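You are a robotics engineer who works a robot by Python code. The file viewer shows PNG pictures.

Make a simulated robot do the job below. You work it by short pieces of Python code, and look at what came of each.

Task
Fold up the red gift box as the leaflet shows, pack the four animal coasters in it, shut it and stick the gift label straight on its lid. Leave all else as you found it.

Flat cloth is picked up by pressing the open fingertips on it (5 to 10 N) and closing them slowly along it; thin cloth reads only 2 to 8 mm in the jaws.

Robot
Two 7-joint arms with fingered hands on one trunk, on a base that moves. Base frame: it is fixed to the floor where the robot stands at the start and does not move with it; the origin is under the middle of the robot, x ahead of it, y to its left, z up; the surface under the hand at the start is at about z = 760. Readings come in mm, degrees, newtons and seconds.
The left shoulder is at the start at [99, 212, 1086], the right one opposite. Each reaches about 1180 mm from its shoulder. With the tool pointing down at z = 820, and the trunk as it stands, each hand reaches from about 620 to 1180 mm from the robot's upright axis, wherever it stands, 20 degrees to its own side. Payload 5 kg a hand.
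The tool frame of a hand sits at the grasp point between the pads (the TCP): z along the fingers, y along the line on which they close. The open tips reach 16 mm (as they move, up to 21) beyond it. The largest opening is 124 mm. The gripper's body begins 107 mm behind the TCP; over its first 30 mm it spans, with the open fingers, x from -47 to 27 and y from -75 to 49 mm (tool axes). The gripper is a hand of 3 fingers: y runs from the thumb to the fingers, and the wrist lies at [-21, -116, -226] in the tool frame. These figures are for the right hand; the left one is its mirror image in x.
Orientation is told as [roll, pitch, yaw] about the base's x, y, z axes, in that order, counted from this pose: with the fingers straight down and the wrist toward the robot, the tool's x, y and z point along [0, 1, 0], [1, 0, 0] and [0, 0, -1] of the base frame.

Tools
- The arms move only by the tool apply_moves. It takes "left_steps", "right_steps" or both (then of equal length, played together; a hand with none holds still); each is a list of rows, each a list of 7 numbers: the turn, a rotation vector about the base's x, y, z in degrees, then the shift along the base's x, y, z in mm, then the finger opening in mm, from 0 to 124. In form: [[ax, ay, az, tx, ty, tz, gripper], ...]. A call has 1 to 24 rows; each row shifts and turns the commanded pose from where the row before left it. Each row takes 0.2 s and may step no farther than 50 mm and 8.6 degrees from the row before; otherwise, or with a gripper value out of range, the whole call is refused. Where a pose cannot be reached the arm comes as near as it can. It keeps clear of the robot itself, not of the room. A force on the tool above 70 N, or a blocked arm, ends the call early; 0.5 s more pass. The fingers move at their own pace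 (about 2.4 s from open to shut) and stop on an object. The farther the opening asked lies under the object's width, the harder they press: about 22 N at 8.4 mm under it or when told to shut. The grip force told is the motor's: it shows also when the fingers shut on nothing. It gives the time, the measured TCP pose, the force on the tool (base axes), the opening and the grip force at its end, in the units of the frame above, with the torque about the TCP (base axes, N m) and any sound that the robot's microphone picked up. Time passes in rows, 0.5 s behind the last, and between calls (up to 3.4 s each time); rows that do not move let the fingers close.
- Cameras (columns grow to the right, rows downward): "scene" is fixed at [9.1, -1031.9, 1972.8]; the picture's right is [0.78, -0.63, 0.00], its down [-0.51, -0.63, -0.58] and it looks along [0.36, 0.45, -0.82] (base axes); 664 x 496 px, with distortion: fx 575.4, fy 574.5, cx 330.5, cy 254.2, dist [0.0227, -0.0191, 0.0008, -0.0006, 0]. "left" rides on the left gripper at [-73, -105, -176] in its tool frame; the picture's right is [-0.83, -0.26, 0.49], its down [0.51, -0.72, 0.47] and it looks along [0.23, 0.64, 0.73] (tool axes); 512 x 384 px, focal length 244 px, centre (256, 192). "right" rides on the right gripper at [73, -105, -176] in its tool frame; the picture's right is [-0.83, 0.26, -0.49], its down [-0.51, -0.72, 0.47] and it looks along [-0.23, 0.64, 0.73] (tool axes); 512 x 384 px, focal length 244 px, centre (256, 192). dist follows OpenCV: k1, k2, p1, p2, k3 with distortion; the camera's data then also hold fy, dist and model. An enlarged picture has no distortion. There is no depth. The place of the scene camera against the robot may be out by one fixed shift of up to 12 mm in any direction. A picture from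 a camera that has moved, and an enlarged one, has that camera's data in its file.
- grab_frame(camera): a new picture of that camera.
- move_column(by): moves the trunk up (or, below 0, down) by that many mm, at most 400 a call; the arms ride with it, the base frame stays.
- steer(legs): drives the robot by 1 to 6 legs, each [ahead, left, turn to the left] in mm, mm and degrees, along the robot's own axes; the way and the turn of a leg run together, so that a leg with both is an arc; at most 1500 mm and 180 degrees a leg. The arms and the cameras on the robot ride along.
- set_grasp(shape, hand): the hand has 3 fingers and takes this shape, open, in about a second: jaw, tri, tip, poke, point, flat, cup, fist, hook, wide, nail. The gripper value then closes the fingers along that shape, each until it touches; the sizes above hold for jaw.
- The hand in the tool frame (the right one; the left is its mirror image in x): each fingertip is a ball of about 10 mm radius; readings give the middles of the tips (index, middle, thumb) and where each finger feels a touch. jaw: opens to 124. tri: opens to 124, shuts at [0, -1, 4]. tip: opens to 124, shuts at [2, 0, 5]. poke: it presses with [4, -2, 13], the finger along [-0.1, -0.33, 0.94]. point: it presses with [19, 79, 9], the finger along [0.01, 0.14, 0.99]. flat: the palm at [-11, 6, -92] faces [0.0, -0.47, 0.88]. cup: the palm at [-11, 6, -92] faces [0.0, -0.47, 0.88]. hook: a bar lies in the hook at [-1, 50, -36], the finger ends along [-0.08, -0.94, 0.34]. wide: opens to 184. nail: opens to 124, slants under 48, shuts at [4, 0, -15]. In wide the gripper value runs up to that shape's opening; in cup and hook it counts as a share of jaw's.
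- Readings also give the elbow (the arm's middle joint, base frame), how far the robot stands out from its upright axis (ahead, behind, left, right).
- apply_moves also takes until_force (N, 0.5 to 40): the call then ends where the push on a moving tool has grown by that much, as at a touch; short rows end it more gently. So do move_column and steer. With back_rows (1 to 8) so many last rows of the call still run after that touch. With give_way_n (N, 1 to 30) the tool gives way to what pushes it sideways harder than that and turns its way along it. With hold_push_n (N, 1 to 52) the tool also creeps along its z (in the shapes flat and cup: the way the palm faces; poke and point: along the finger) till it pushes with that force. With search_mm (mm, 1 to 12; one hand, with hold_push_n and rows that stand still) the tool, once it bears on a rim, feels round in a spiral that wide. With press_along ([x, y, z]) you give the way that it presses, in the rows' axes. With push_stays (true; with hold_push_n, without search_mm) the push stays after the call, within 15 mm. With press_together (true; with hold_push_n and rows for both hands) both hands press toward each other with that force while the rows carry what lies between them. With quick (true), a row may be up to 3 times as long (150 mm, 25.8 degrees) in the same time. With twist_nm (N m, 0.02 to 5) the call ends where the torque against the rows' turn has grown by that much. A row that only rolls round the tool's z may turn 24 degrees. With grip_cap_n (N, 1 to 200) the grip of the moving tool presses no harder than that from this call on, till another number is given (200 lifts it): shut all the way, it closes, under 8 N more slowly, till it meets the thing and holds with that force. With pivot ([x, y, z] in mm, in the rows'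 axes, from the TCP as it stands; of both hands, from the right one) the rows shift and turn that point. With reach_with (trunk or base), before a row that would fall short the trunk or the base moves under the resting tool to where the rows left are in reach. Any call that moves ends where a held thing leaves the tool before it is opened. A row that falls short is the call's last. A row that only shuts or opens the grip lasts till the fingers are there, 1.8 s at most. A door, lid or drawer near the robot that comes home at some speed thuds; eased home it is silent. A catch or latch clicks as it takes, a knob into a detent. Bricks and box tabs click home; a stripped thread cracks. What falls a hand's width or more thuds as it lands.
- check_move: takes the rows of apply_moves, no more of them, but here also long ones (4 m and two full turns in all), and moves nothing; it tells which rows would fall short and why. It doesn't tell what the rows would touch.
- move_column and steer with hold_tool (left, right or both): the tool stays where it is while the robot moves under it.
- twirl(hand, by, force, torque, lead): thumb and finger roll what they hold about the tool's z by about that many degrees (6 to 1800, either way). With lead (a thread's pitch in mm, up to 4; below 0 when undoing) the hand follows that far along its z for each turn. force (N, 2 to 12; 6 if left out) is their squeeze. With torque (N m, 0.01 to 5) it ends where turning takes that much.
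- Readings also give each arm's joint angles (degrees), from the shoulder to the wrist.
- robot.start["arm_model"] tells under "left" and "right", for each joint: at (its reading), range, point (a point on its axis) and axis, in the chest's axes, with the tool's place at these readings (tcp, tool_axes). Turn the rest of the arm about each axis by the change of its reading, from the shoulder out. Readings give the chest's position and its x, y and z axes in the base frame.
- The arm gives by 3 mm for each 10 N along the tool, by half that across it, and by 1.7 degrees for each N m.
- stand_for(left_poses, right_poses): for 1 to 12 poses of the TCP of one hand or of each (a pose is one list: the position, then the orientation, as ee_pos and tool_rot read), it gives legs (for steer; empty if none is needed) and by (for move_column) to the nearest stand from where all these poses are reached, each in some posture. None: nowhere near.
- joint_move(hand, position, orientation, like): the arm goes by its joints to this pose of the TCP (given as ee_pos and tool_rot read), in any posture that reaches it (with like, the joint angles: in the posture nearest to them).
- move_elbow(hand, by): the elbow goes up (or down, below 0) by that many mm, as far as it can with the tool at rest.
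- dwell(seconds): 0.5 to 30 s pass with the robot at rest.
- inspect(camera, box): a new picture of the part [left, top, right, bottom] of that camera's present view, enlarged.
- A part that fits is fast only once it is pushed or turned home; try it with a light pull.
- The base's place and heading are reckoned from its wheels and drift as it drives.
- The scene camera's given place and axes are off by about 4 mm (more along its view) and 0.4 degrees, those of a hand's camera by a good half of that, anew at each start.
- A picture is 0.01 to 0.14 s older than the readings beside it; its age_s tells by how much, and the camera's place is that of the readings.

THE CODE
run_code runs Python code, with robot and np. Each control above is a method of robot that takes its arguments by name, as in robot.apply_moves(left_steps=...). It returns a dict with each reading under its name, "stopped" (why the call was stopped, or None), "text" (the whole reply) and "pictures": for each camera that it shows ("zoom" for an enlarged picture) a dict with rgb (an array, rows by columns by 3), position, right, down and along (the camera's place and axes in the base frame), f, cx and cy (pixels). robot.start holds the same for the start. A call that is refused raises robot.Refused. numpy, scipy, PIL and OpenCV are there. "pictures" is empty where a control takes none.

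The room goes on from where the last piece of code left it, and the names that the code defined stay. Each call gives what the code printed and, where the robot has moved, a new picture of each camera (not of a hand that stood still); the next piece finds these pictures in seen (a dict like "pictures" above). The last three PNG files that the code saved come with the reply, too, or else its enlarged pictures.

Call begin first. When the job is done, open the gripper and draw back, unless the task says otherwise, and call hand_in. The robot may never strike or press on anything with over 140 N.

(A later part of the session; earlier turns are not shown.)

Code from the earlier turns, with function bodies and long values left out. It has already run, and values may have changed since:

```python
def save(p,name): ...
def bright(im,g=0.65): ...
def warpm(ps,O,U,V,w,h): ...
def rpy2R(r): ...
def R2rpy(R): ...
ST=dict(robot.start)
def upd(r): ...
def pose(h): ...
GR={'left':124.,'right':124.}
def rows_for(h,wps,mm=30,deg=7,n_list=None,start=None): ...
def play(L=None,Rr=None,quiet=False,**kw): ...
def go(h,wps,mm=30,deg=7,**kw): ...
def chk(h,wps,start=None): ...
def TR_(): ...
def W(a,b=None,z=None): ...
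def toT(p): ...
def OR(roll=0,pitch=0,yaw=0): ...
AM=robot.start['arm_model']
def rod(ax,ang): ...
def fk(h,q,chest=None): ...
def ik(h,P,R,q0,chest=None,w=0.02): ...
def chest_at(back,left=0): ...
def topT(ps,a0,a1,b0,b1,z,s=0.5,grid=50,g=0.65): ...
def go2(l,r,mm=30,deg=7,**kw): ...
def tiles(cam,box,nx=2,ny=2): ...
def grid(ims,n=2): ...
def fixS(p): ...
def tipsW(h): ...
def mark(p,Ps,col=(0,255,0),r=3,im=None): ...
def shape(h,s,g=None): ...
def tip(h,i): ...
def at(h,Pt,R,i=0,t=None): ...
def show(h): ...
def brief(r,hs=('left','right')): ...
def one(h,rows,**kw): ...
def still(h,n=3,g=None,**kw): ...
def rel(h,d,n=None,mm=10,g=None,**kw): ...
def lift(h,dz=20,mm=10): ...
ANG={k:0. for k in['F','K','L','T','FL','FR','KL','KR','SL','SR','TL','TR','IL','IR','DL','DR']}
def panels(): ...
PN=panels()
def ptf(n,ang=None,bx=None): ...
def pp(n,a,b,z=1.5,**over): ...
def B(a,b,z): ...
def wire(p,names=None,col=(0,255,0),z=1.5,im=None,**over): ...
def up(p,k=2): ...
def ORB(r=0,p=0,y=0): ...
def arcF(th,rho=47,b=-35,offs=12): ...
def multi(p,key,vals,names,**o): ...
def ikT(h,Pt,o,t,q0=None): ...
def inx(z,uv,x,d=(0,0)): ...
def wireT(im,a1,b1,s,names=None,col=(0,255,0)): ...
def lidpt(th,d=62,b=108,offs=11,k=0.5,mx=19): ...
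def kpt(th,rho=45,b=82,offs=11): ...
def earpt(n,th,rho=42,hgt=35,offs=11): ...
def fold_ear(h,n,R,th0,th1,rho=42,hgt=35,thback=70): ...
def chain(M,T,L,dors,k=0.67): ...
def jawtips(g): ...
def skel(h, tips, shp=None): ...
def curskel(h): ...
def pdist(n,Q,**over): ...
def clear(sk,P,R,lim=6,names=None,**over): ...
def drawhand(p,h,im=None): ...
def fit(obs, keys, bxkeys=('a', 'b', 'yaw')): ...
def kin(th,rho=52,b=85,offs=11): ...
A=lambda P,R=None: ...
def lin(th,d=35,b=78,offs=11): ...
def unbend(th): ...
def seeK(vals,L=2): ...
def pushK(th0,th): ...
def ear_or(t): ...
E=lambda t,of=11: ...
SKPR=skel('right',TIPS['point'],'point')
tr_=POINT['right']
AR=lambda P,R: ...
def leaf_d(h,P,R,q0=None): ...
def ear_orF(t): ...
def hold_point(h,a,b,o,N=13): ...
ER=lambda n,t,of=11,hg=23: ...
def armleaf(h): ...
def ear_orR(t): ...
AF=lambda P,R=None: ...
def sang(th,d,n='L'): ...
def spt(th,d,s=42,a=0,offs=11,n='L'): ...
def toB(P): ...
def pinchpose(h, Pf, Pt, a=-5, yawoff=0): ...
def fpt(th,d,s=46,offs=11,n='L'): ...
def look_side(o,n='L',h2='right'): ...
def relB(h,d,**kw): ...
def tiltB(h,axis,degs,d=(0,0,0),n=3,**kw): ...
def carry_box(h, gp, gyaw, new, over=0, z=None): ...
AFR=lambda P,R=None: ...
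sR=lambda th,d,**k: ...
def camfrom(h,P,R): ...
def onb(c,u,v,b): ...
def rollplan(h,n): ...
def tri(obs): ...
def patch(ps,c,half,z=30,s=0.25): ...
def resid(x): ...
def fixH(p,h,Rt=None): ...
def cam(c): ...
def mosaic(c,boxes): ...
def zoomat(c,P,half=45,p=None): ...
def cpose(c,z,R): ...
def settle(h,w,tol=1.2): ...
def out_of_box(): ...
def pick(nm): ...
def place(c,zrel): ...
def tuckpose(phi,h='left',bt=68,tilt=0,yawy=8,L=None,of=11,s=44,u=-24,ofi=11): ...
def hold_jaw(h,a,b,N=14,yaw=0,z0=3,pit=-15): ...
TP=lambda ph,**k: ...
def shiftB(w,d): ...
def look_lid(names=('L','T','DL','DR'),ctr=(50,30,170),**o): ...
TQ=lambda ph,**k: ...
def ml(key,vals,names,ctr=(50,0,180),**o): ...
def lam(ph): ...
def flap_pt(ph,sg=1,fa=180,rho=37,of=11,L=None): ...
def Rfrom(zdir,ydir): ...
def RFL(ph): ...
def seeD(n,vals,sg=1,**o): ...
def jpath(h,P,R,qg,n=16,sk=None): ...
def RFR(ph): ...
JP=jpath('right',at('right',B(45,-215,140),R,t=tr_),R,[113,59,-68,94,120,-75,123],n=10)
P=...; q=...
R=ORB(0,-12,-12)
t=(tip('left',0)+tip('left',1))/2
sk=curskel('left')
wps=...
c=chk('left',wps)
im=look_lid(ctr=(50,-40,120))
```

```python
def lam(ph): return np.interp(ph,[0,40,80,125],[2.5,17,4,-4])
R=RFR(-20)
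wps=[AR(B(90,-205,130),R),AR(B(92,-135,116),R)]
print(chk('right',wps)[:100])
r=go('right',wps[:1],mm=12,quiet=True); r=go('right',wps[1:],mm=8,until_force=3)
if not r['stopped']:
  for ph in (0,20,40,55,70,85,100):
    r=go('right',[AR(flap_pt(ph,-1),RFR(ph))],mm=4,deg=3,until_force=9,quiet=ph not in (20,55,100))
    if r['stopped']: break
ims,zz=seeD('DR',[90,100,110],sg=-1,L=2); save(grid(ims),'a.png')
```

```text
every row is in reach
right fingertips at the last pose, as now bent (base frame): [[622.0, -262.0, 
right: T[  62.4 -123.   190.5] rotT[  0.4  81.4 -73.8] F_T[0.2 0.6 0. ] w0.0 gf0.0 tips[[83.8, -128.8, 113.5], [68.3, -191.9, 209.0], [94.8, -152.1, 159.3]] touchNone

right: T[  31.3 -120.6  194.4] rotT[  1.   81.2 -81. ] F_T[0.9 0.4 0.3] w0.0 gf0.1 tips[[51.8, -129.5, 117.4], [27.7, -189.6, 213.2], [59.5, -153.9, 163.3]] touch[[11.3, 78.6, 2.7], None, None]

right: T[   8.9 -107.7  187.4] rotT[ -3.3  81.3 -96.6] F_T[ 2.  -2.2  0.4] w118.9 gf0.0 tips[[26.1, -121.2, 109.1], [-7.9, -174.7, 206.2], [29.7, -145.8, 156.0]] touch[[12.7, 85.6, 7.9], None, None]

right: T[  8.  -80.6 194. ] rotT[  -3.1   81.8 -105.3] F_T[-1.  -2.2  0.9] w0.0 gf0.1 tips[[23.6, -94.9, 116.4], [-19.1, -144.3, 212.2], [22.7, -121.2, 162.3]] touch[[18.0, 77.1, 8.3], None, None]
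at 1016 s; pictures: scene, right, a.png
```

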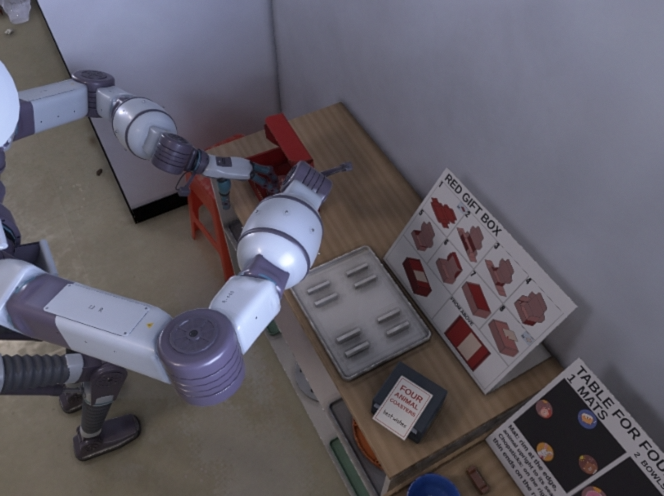

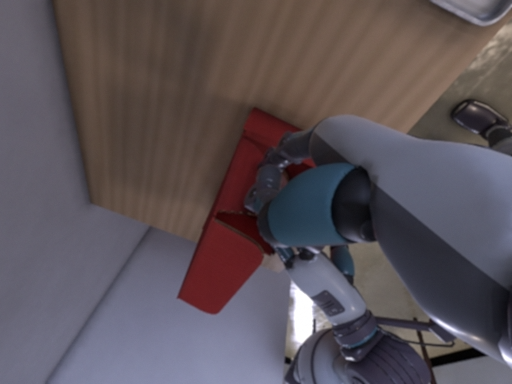

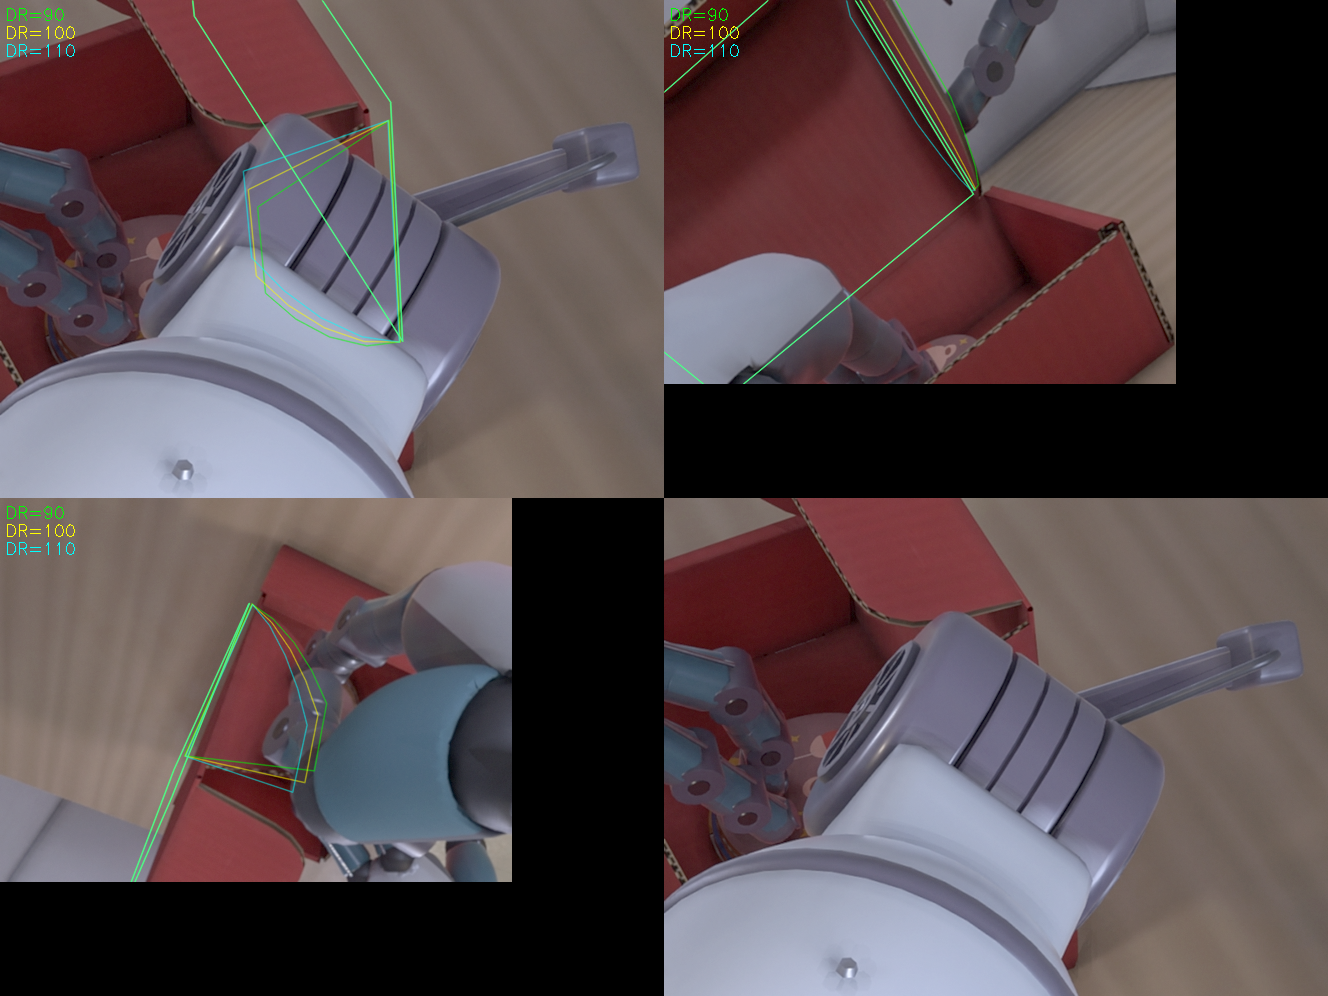

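```python
for ph in (115,127):
    r=go('right',[AR(flap_pt(ph,-1),RFR(ph))],mm=3,deg=3,until_force=9,quiet=ph<120)
    if r['stopped']: break
ims1,_=seeD('DR',[110,120,130],sg=-1,L=2)
r=go('right',[AR(flap_pt(90,-1,L=4),RFR(90)),AR(B(45,-160,118),RFR(60))],mm=6,deg=3)
ims,zz=seeD('DR',[75,85,95],sg=-1,L=5); save(grid(ims[:3]+ims1[1:2]),'a.png')
```

```text
right: T[ 16.6 -61.7 197.9] rotT[  -0.7   81.5 -108. ] F_T[-0.5 -2.2 -0.4] w0.1 gf0.2 tips[[31.8, -76.6, 122.8], [-16.0, -122.7, 216.4], [27.8, -103.7, 166.5]] touch[[21.2, 77.2, 8.0], None, None]

right: T[  16.9 -137.5  193.1] rotT[  2.6  82.  -91.8] F_T[ 0.1 -0.4 -0.1] w0.1 gf0.0 tips[[36.0, -149.8, 116.2], [-1.5, -204.4, 210.9], [37.4, -175.6, 161.6]] touchNone
at 1022 s; pictures: scene, right, a.png
```

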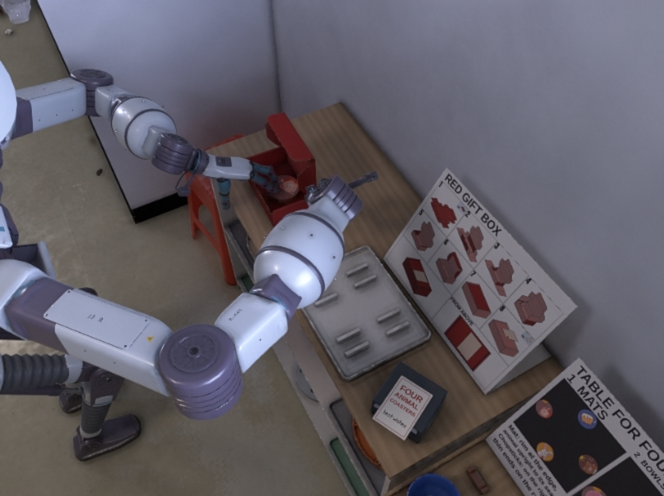

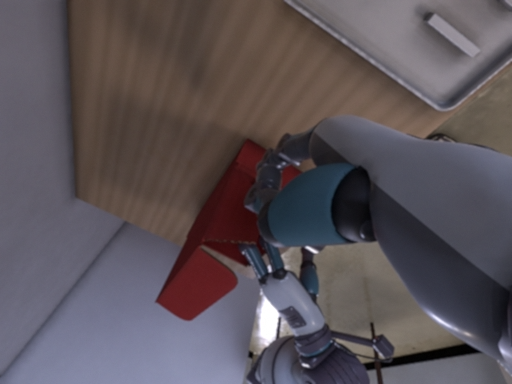

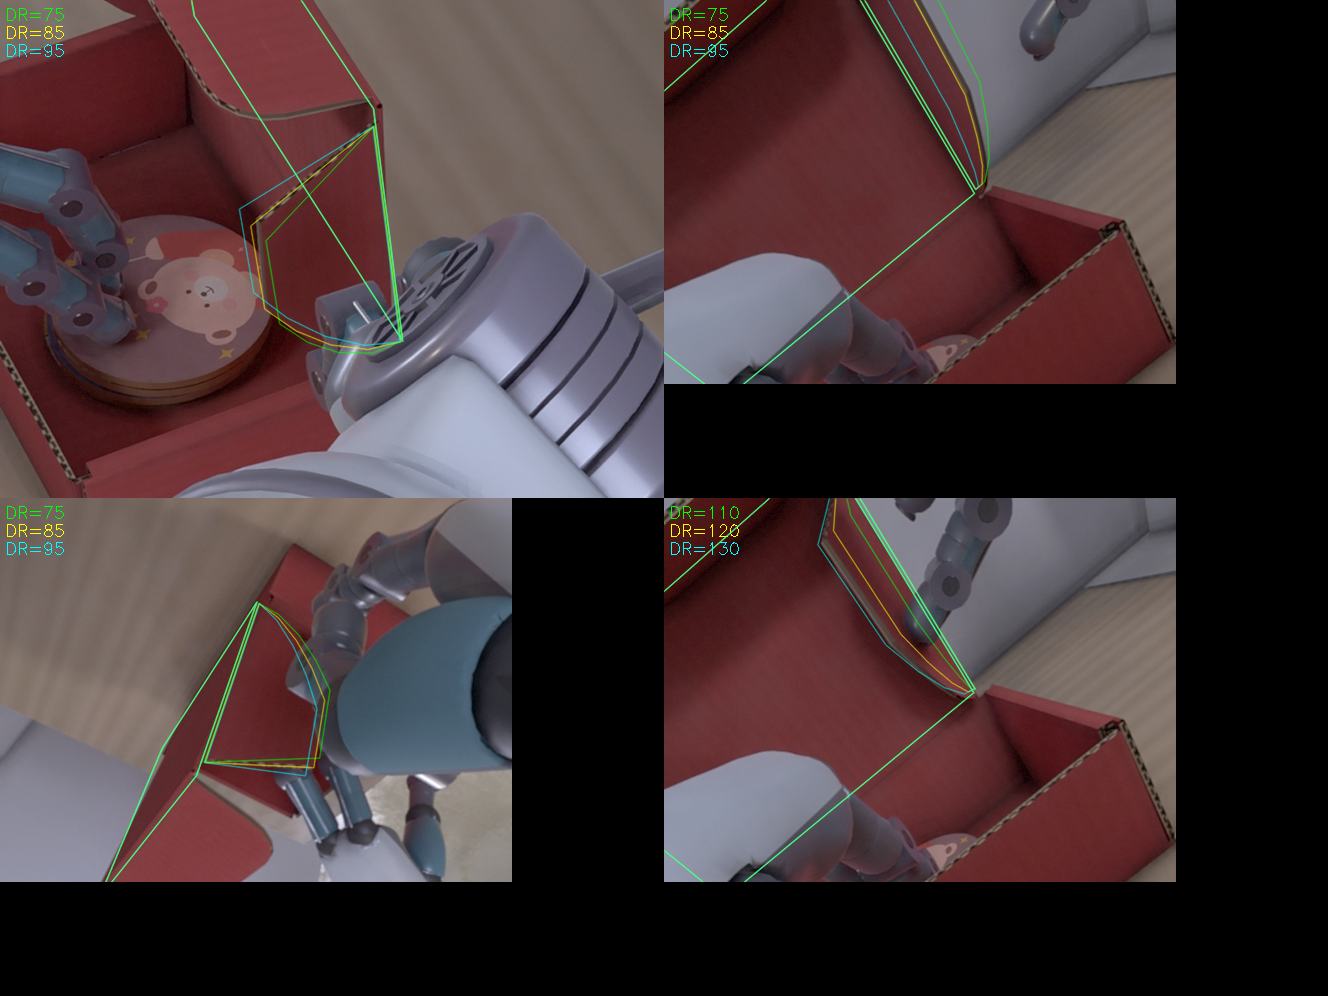

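```python
ANG['DR']=84; ANG['L']=4.5
def lamT(T): return np.interp(T,[50,80],[-6,4.5])
def under(T,s=40,b=-64,of=11,L=None): return pp('T',258+s,b,1.5+of,T=T,L=lamT(T) if L is None else L)
RU=Rfrom([np.sin(np.radians(25)),np.cos(np.radians(25)),0.05],[0,0,-1])
q=np.array(ST['right_joint angles'])
print(AM['right']['range'])
for nm2,Pt,T in [('pre',B(-25,-135,183),80),('in',under(86,L=4.5),80),('80',under(80),80),('65',under(65),65),('52',under(52),52)]:
    P=at('right',Pt,RU,t=tr_); q,e,mg=ik('right',P,RU,q); _,_,pts=fk('right',q)
    print(nm2,toB(Pt).round(0),round(e),round(mg),q.round(0),clear(SKPR,P,RU,12,T=T,L=lamT(T)))
z1=zoomat('scene',W(B(35,-60,190)),36); zr=zoomat('right',W(B(35,-60,190)),90); zl=zoomat('left',W(B(35,-60,190)),90)
save(grid([wire(z,['T','L','DR']) for z in (z1,zr,zl)]),'a.png')
```

```text
[[-66.0, 170.0], [-23.0, 147.0], [-147.0, 147.0], [2.0, 144.0], [-164.0, 164.0], [-115.0, 115.0], [-172.0, 172.0]]
pre [ -25. -135.  183.] 0 9 [111.  70. -70. 121. 103. -43. 163.] {}
in [ 19. -64. 186.] 0 1 [105.  57. -61. 116.  92. -49. 171.] {'idx2-T': -1, 'idx3-T': 0}
80 [ 18. -64. 190.] 0 0 [ 98.  55. -52. 116.  90. -55. 172.] {'idx2-T': -5, 'idx3-T': -4}
65 [ 31. -64. 204.] 0 1 [ 95.  51. -45. 114.  88. -60. 171.] {'idx2-T': 0, 'idx3-T': 0}
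52 [ 46. -64. 215.] 0 2 [101.  52. -52. 112.  92. -57. 170.] {'idx3-T': 0, 'idx2-T': 3}
at 1022 s; pictures: a.png
```

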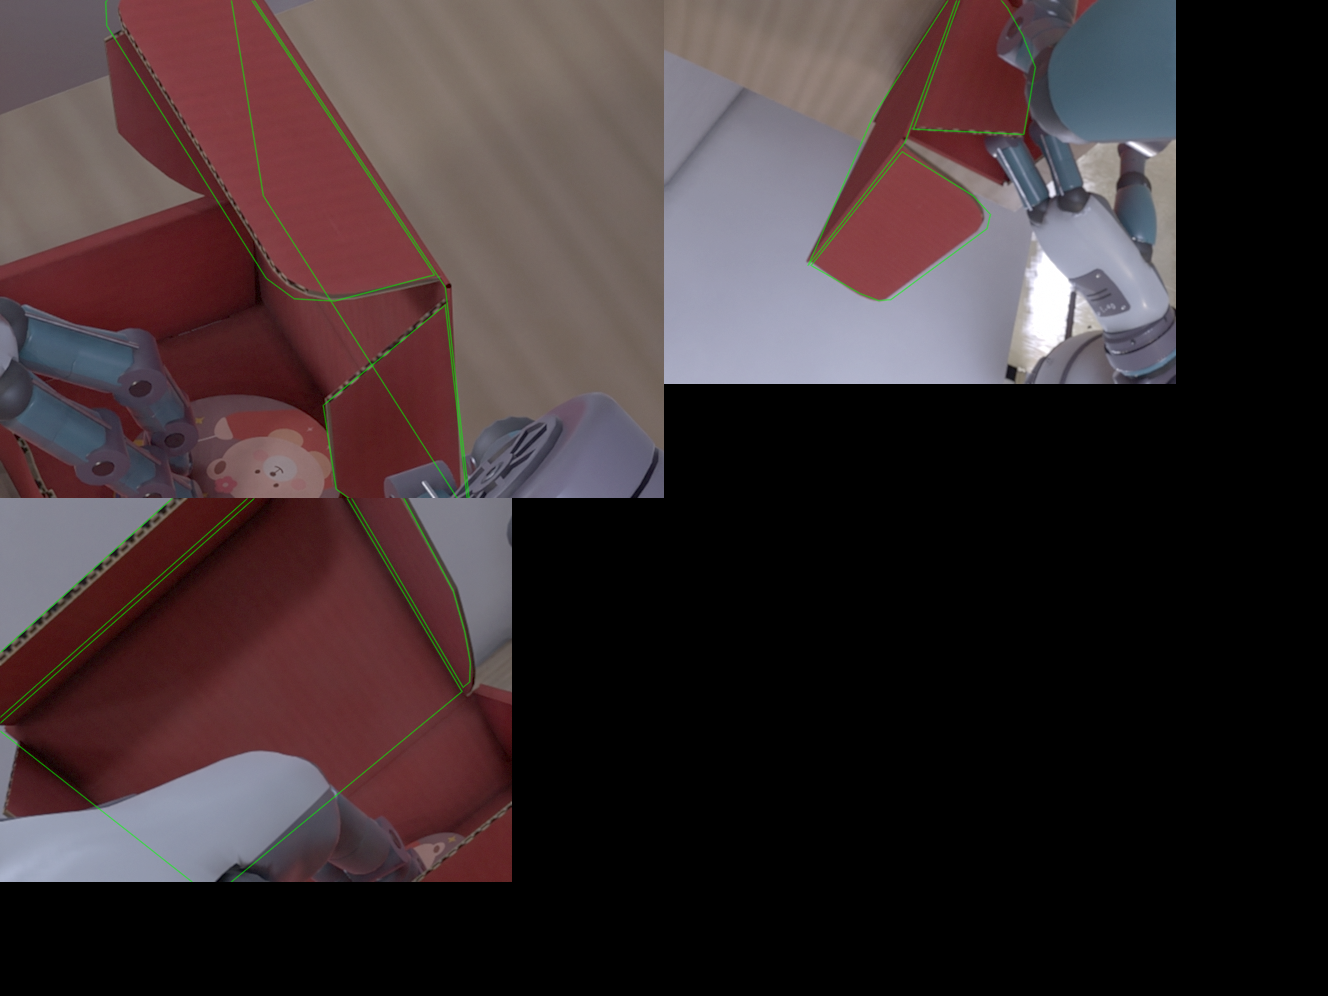

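```python
ANG['T']=77.5
RU=Rfrom([np.sin(np.radians(27)),np.cos(np.radians(27)),0.12],[0.5,0,-1])
def lamT(T): return np.interp(T,[50,77.5],[-5,4])
q=np.array(ST['right_joint angles'])
L_=[('pre',B(-22,-135,184),77.5),('in',under(85,L=4),77.5),('77',under(77),77),('65',under(65),65),('54',under(54),54)]
for nm2,Pt,T in L_:
    P=at('right',Pt,RU,t=tr_); q,e,mg=ik('right',P,RU,q); _,_,pts=fk('right',q)
    print(nm2,toB(Pt).round(0),round(e),round(mg),q.round(0),clear(SKPR,P,RU,12,T=T,L=lamT(T)),toT(pts[5]).round(0))
print(toT(fk('left',ST['left_joint angles'])[2][5]))
wps=[AR(B(10,-165,170),RFR(90))]+[AR(x[1],RU) for x in L_]
c=chk('right',wps); print(c[:300])
if c.startswith('every'):
    r=go('right',wps[:2],mm=12,deg=5,quiet=True); r=go('right',wps[2:3],mm=6,until_force=2)
z1=zoomat('scene',W(B(35,-60,190)),36); zr=zoomat('right',W(B(35,-60,190)),90); zl=zoomat('left',W(B(35,-60,190)),90)
save(grid([wire(z,['T','L','DR']) for z in (z1,zr,zl)]),'a.png')
```

```text
pre [ -22. -135.  184.] 0 9 [ 64.  54. -20. 133.  64. -58. 163.] {} [-247. -280.  318.]
in [ 20. -64. 187.] 0 16 [ 64.  21. -10. 128.  50. -84. 150.] {'idx2-T': 4, 'idx3-T': 5} [-202. -211.  320.]
77 [ 20. -64. 193.] 0 16 [ 65.  19.  -9. 128.  50. -86. 149.] {'idx2-T': 0, 'idx3-T': 0} [-203. -211.  326.]
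65 [ 29. -64. 204.] 0 18 [ 67.  19.  -9. 126.  50. -86. 150.] {'idx3-T': 0, 'idx2-T': 3} [-193. -211.  338.]
54 [ 41. -64. 213.] 0 20 [ 69.  20. -10. 124.  51. -86. 150.] {'idx3-T': 0, 'idx2-T': 6} [-181. -212.  347.]
[-248.2   87.8  205.4]
every row is in reach
right fingertips at the last pose, as now bent (base frame): [[587.0, -182.0, 975.0], [489.0, -201.0, 1034.0], [554.0, -202.0, 1010.0]]
right: T[-31.6 -34.1 247.2] rotT[106.2  65.8 -14.1] F_T[-0.5  0.2  1.1] w0.1 gf0.0 tips[[14.6, -51.3, 183.9], [-78.7, -87.7, 241.5], [-14.2, -76.5, 219.5]] touchNone
at 1032 s; pictures: scene, right, a.png
```

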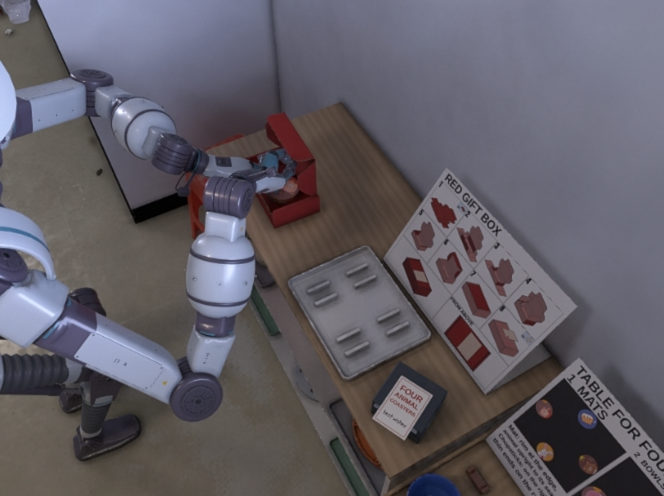

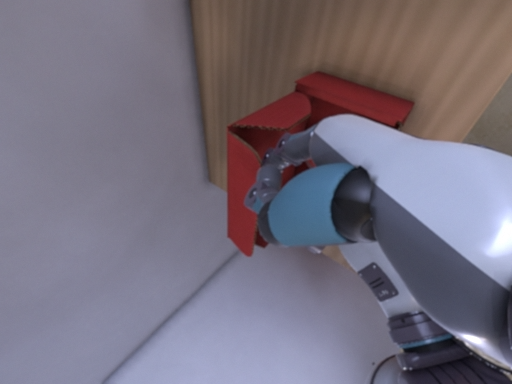

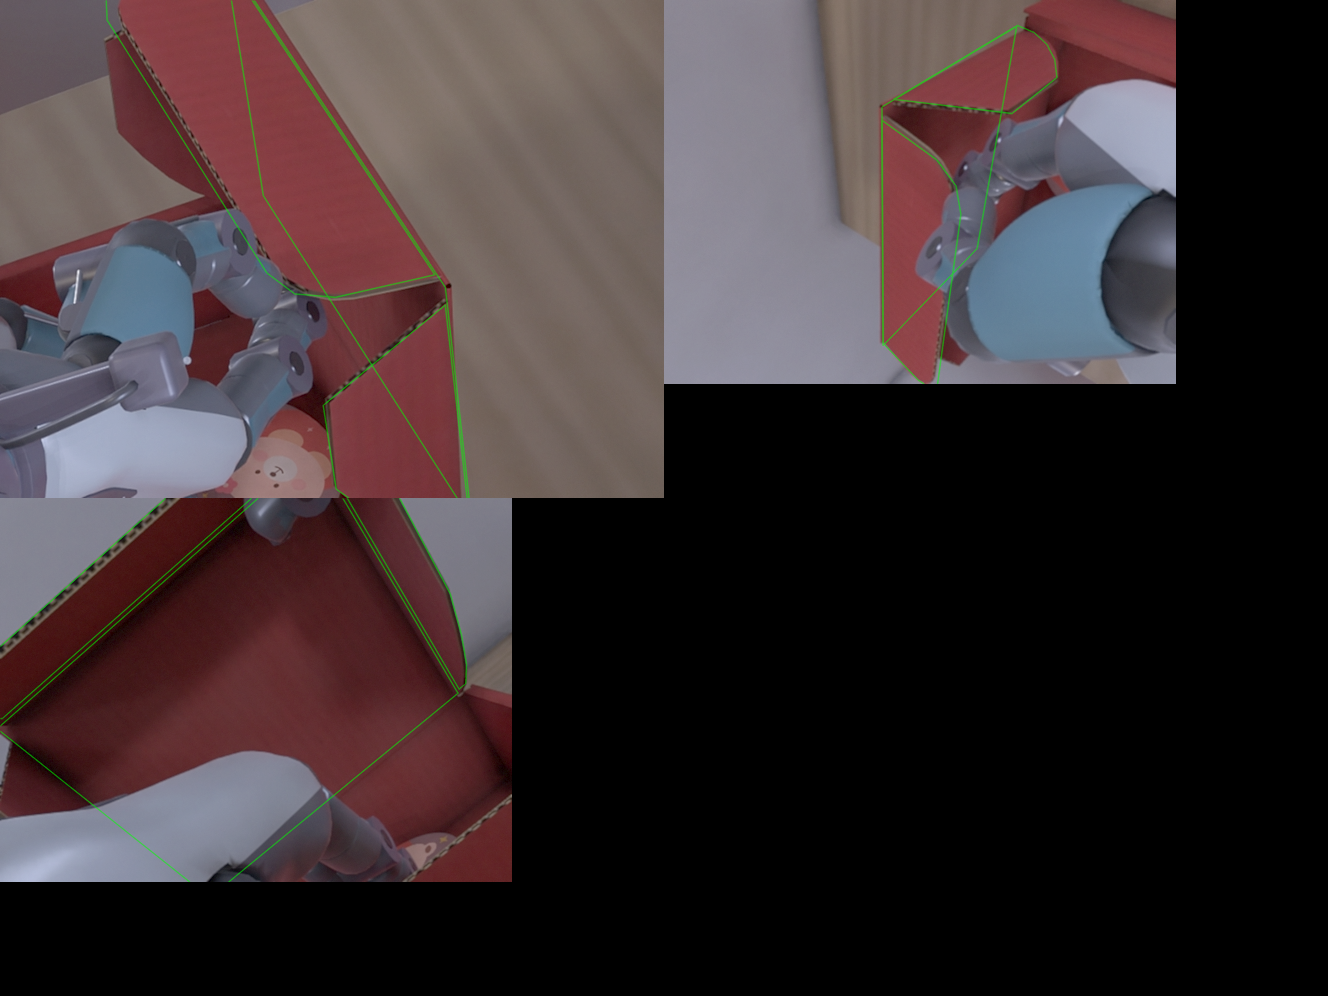

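```python
def seeT(vals,**o):
    z1=zoomat('scene',W(B(35,-40,190)),40); zr=zoomat('right',W(B(35,-60,190)),90); zl=zoomat('left',W(B(35,-60,190)),110)
    return [multi(z,'T',vals,['T','L'],**o) for z in (z1,zr,zl)]
r=go('right',[AR(under(82,s=36,L=4),RU)],mm=3,quiet=True)
for T in (72,62,54):
    r=go('right',[AR(under(T,s=36),RU)],mm=2.5,until_force=6)
    if r['stopped']: break
save(grid(seeT([50,60,70],L=-3)),'a.png')
```

```text
right: T[-22.  -37.7 258.1] rotT[106.5  65.4 -14. ] F_T[ 0.4 -0.5 -0.9] w118.6 gf0.1 tips[[24.6, -55.1, 195.1], [-69.2, -91.2, 252.1], [-4.5, -80.2, 230.5]] touch[[23.7, 71.2, 2.4], None, None]

right: T[-13.5 -38.5 267.9] rotT[106.6  65.5 -13.8] F_T[-0.1 -0.3 -1.7] w118.6 gf0.1 tips[[31.3, -55.7, 204.3], [-60.6, -92.1, 261.9], [4.0, -80.9, 240.2]] touch[[24.3, 73.2, 2.7], None, None]

right: T[ -7.6 -38.3 275.4] rotT[106.7  65.8 -14.3] F_T[-0.4  0.  -2.1] w118.6 gf0.0 tips[[37.2, -55.3, 214.0], [-55.4, -91.3, 269.5], [9.3, -80.8, 247.6]] touch[[25.8, 73.0, 3.3], None, None]
at 1037 s; pictures: scene, right, a.png
```

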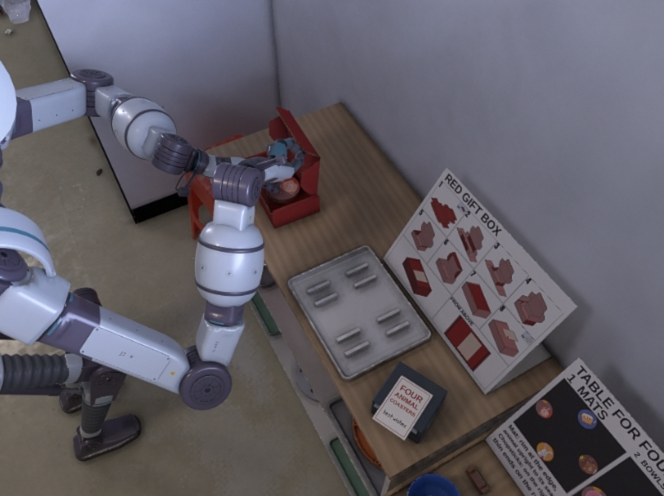

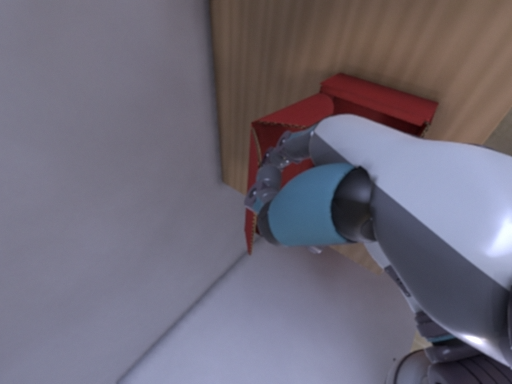

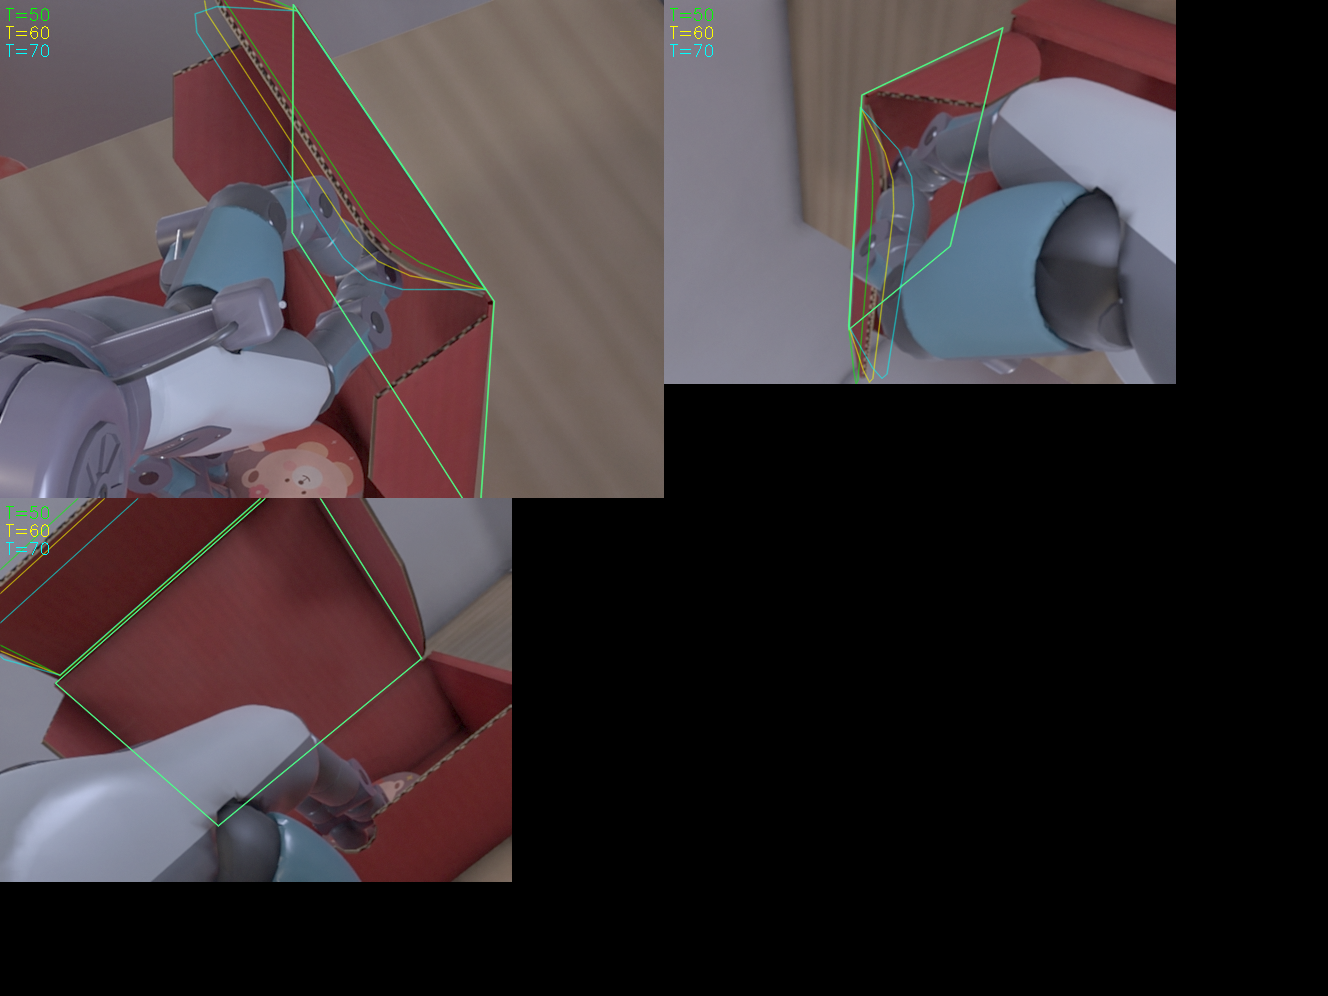

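```python
r=go('right',[AR(under(85,s=38,L=4),RU)],mm=4,quiet=True)
r=go('right',[AR(B(-25,-140,184),RU)],mm=10)
save(grid(seeT([60,68,76],L=2)),'a.png')
```

```text
right: T[ -75.8 -111.6  248.1] rotT[106.9  65.4 -13.6] F_T[ 0.1  0.3 -0.4] w118.6 gf0.1 tips[[-29.5, -128.3, 184.2], [-123.0, -165.0, 241.9], [-58.4, -153.9, 220.4]] touchNone
at 1042 s; pictures: scene, right, a.png
```

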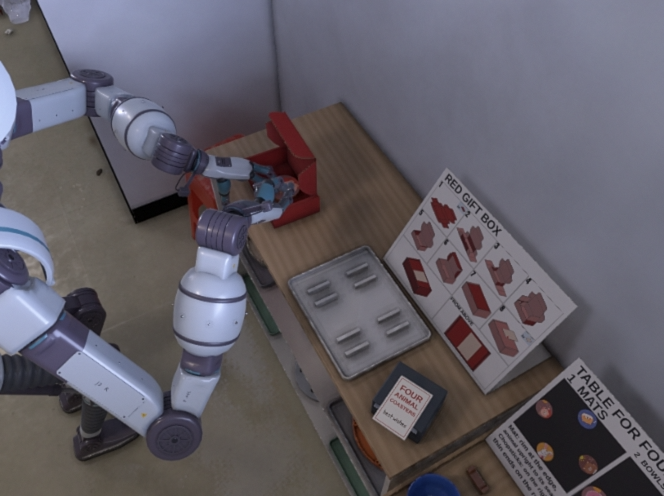

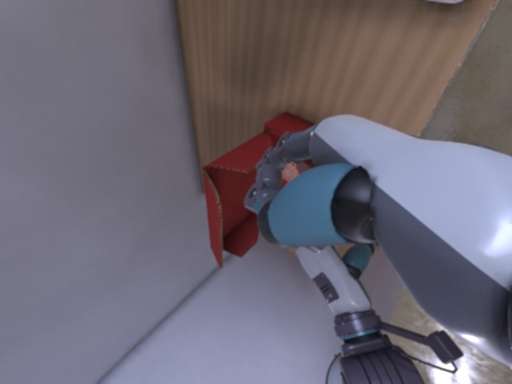

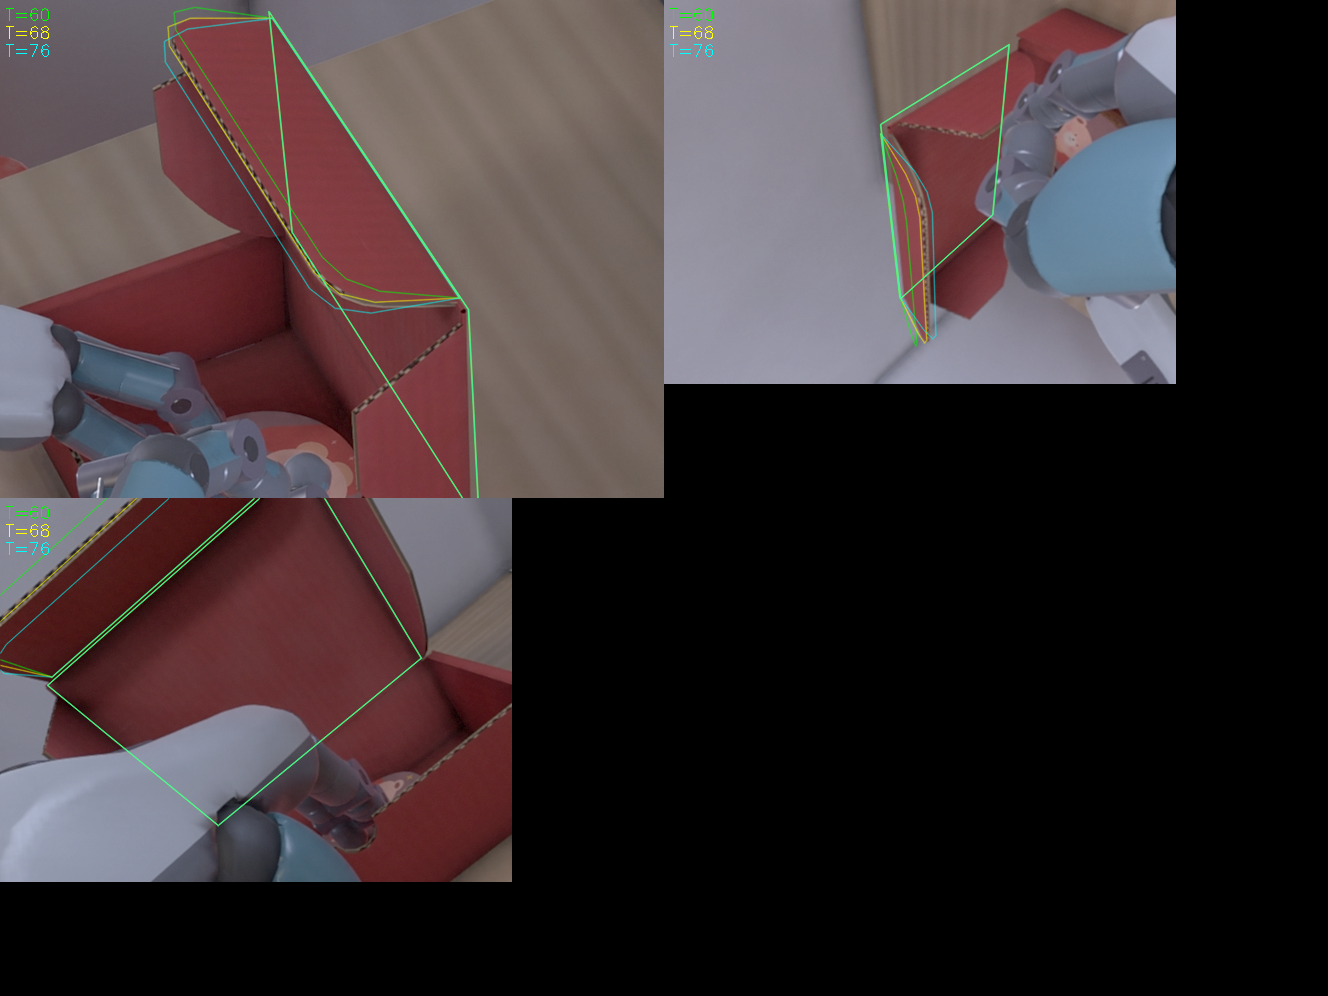

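```python
ANG['T']=68; ANG['L']=2.5
PN['T']=(PN['T'][0],PN['T'][1],PN['T'][2],[(258,-92),(295,-92),(308,-86),(313,-73),(313,73),(308,86),(295,92),(258,92)])
print(ST['right_joint angles'],toT(ST['right_elbow']))
r=rel('left',[0,0,10],mm=3,quiet=True); r=rel('left',[0,0,55],mm=10,quiet=True)
r=rel('left',[-30,15,15],mm=12)
JP=jpath('right',W(-50,-215,230),OR(0,-20,50),[125,72,-85,117,100,-40,-10],n=10)
```

```text
[57.6, 35.4, -4.4, 132.9, 62.1, -76.3, 152.2] [-490.  -471.    -8.6]
left: T[-117.8   42.4   83.9] rotT[  0.3 -12.  -14.2] F_T[-0.3 -0.6  0.1] w122.5 gf0.0 tips[[-51.7, 17.1, 94.7], [-44.9, 40.2, 94.0], [-185.7, 59.7, 66.5]] touchNone

target [103.  71. -55. 116.  97. -49.  -9.] 0 28
0.1 [-82. -84. 256.] hand bbox [-232. -276.  206.] [ -22. -101.  384.] el [-463. -490.   19.] {}
0.2 [-90. -66. 259.] hand bbox [-219. -270.  223.] [-19. -79. 406.] el [-449. -510.   50.] {'idx3-T': 21}
0.3 [-97. -58. 257.] hand bbox [-207. -267.  236.] [-19. -63. 418.] el [-438. -530.   82.] {'idx3-T': 24}
0.4 [-101.  -59.  251.] hand bbox [-195. -268.  245.] [-21. -52. 422.] el [-433. -548.  114.] {}
0.5 [-101.  -68.  244.] hand bbox [-185. -273.  251.] [-23. -50. 420.] el [-431. -566.  147.] {}
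0.6 [-97. -85. 237.] hand bbox [-193. -283.  253.] [-24. -54. 413.] el [-434. -582.  178.] {}
0.7 [ -89. -109.  232.] hand bbox [-202. -298.  255.] [-25. -67. 402.] el [-442. -597.  208.] {}
0.8 [ -78. -139.  228.] hand bbox [-208. -318.  255.] [-24. -87. 390.] el [-454. -612.  236.] {}
0.9 [ -65. -175.  227.] hand bbox [-212. -342.  256.] [ -21. -113.  397.] el [-469. -625.  262.] {}
1.0 [ -50. -215.  230.] hand bbox [-212. -371.  257.] [ -17. -147.  403.] el [-488. -636.  285.] {}
at 1045 s; pictures: scene, left
```

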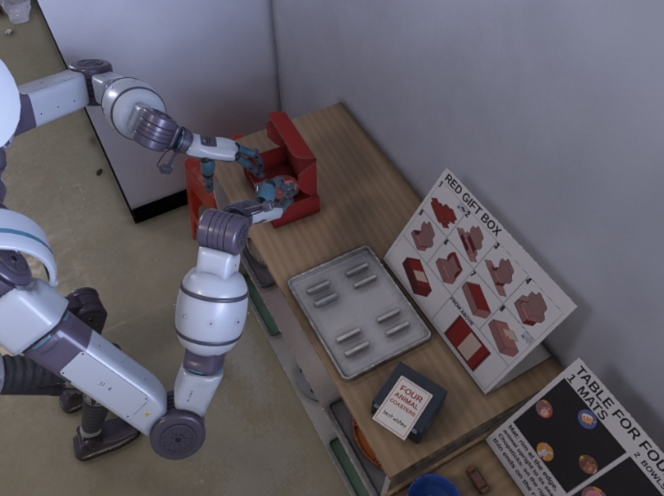

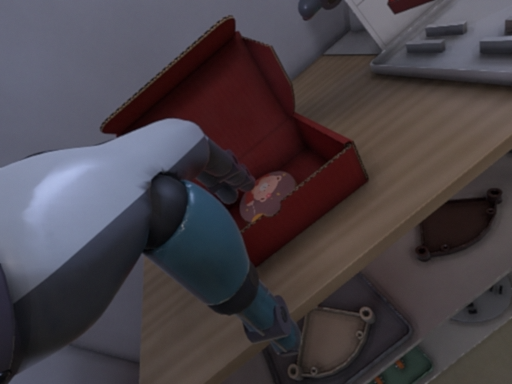

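```python
def RH(gam=30,yw=0):
    Rb,_=ptf('B'); R=Rfrom([0,-np.cos(np.radians(gam)),-np.sin(np.radians(gam))],[1,0,0]); return rod(np.array([0,0,1.]),np.radians(yw))@R
wps=[(W(-110,130,130),ORB(-15,-10,-20)),(W(B(-20,200,130)),RH(45,-10))]
c=chk('left',wps); print(c[:200])
if c.startswith('every'): r=go('left',wps,mm=20,deg=7); print(ST['left_joint angles'],toT(ST['left_elbow']))
r=upd(robot.set_grasp(shape='wide',hand='left')); GR['left']=184.; print(ST['left_fingertips'],ST['left_gripper_width'])
r=still('left',4,g=165); print(ST['left_fingertips'])
JP2=[(p+TR_()@np.array([0,-60*np.sin(np.pi*min(1,(i+1)/10)),0]),R) for i,(p,R) in enumerate(JP)]
c=chk('right',JP2); print(c[:200])
if c.startswith('every'): r=go('right',JP2,mm=20,deg=7); print(ST['right_joint angles'],toT(ST['right_elbow']))
shape('right','jaw')
```

```text
every row is in reach
left fingertips at the last pose, as now bent (base frame): [[646.0, 53.0, 894.0], [654.0, 68.0, 876.0], [517.0, 115.0, 889.0]]
left: T[-12.4 211.1 130.2] rotT[-45.2   0.2 -12.2] F_T[-0.3  0.3 -0.2] w122.3 gf0.1 tips[[55.1, 187.5, 133.1], [59.2, 203.3, 115.3], [-83.3, 224.7, 128.8]] touchNone

[87.2, 60.2, -46.3, 105.6, 95.4, -50.8, 34.4] [-456.8  629.3  184.2]
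[[-8.1, 99.8, -17.9], [15.6, 99.9, -15.8], [-1.5, -102.3, -18.2]] 182.4
left: T[-12.8 211.2 130.3] rotT[-45.1   0.1 -12.1] F_T[-0.1 -0.9 -0.2] w164.7 gf0.0 tips[[76.4, 194.5, 143.2], [81.1, 209.6, 124.5], [-103.5, 237.2, 137.7]] touchNone

[[-7.6, 90.7, -10.9], [16.8, 92.2, -8.8], [-0.6, -94.1, -9.6]]
every row is in reach
right fingertips at the last pose, as now bent (base frame): [[514.0, -261.0, 1020.0], [453.0, -353.0, 1056.0], [474.0, -289.0, 1036.0]]
right: T[ -52.2 -214.   233.6] rotT[ -0.4 -20.   50.1] F_T[0.3 0.9 0.6] w118.6 gf0.1 tips[[-19.2, -145.4, 260.3], [-62.9, -246.3, 296.6], [-55.2, -181.0, 275.7]] touchNone

[77.7, 51.8, -14.3, 116.4, 83.2, -74.3, -7.5] [-438.4 -564.3  123.9]
right jaw [[8.5, 71.2, 3.5], [-15.2, 59.8, 5.2], [3.0, -63.6, 4.6]]
at 1059 s; pictures: scene, right, left
```

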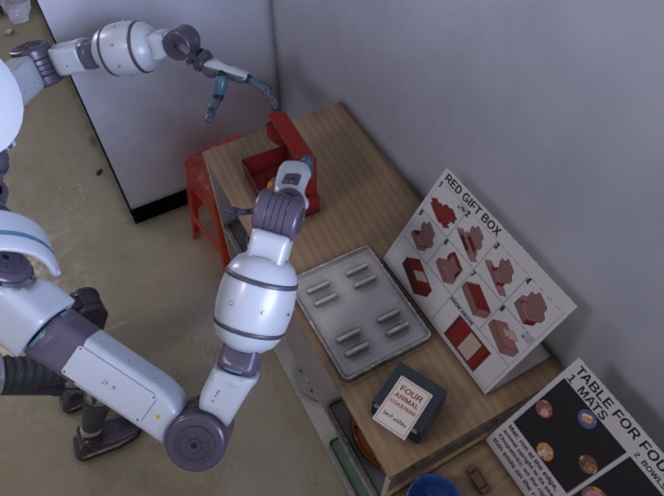

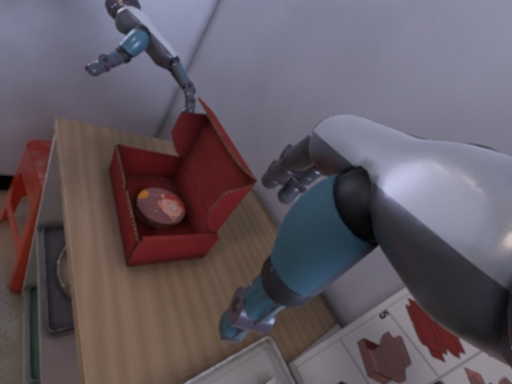

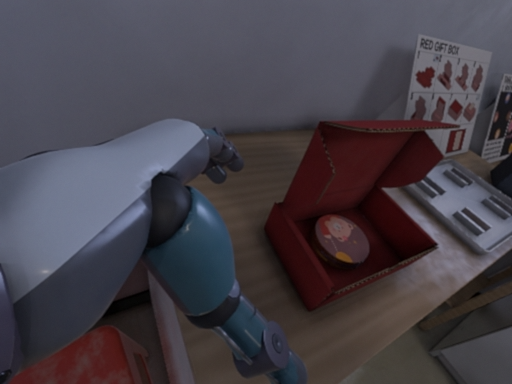

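```python
nm_=['F','K','L','T','DL','DR','SL','SR','TL','TR']
zr=zoomat('right',W(B(10,0,90)),105); zl=zoomat('left',W(B(10,0,90)),130)
zr2=zoomat('right',W(B(4,0,15)),42); zl2=zoomat('left',W(B(4,0,15)),42)
save(grid([wire(up(zr,1.3),nm_),wire(up(zl,1.3),nm_),bright(up(zr2,1.3)['rgb'],0.55),bright(up(zl2,1.3)['rgb'],0.55)]),'a.png')
```

```text
at 1059 s; pictures: a.png
```

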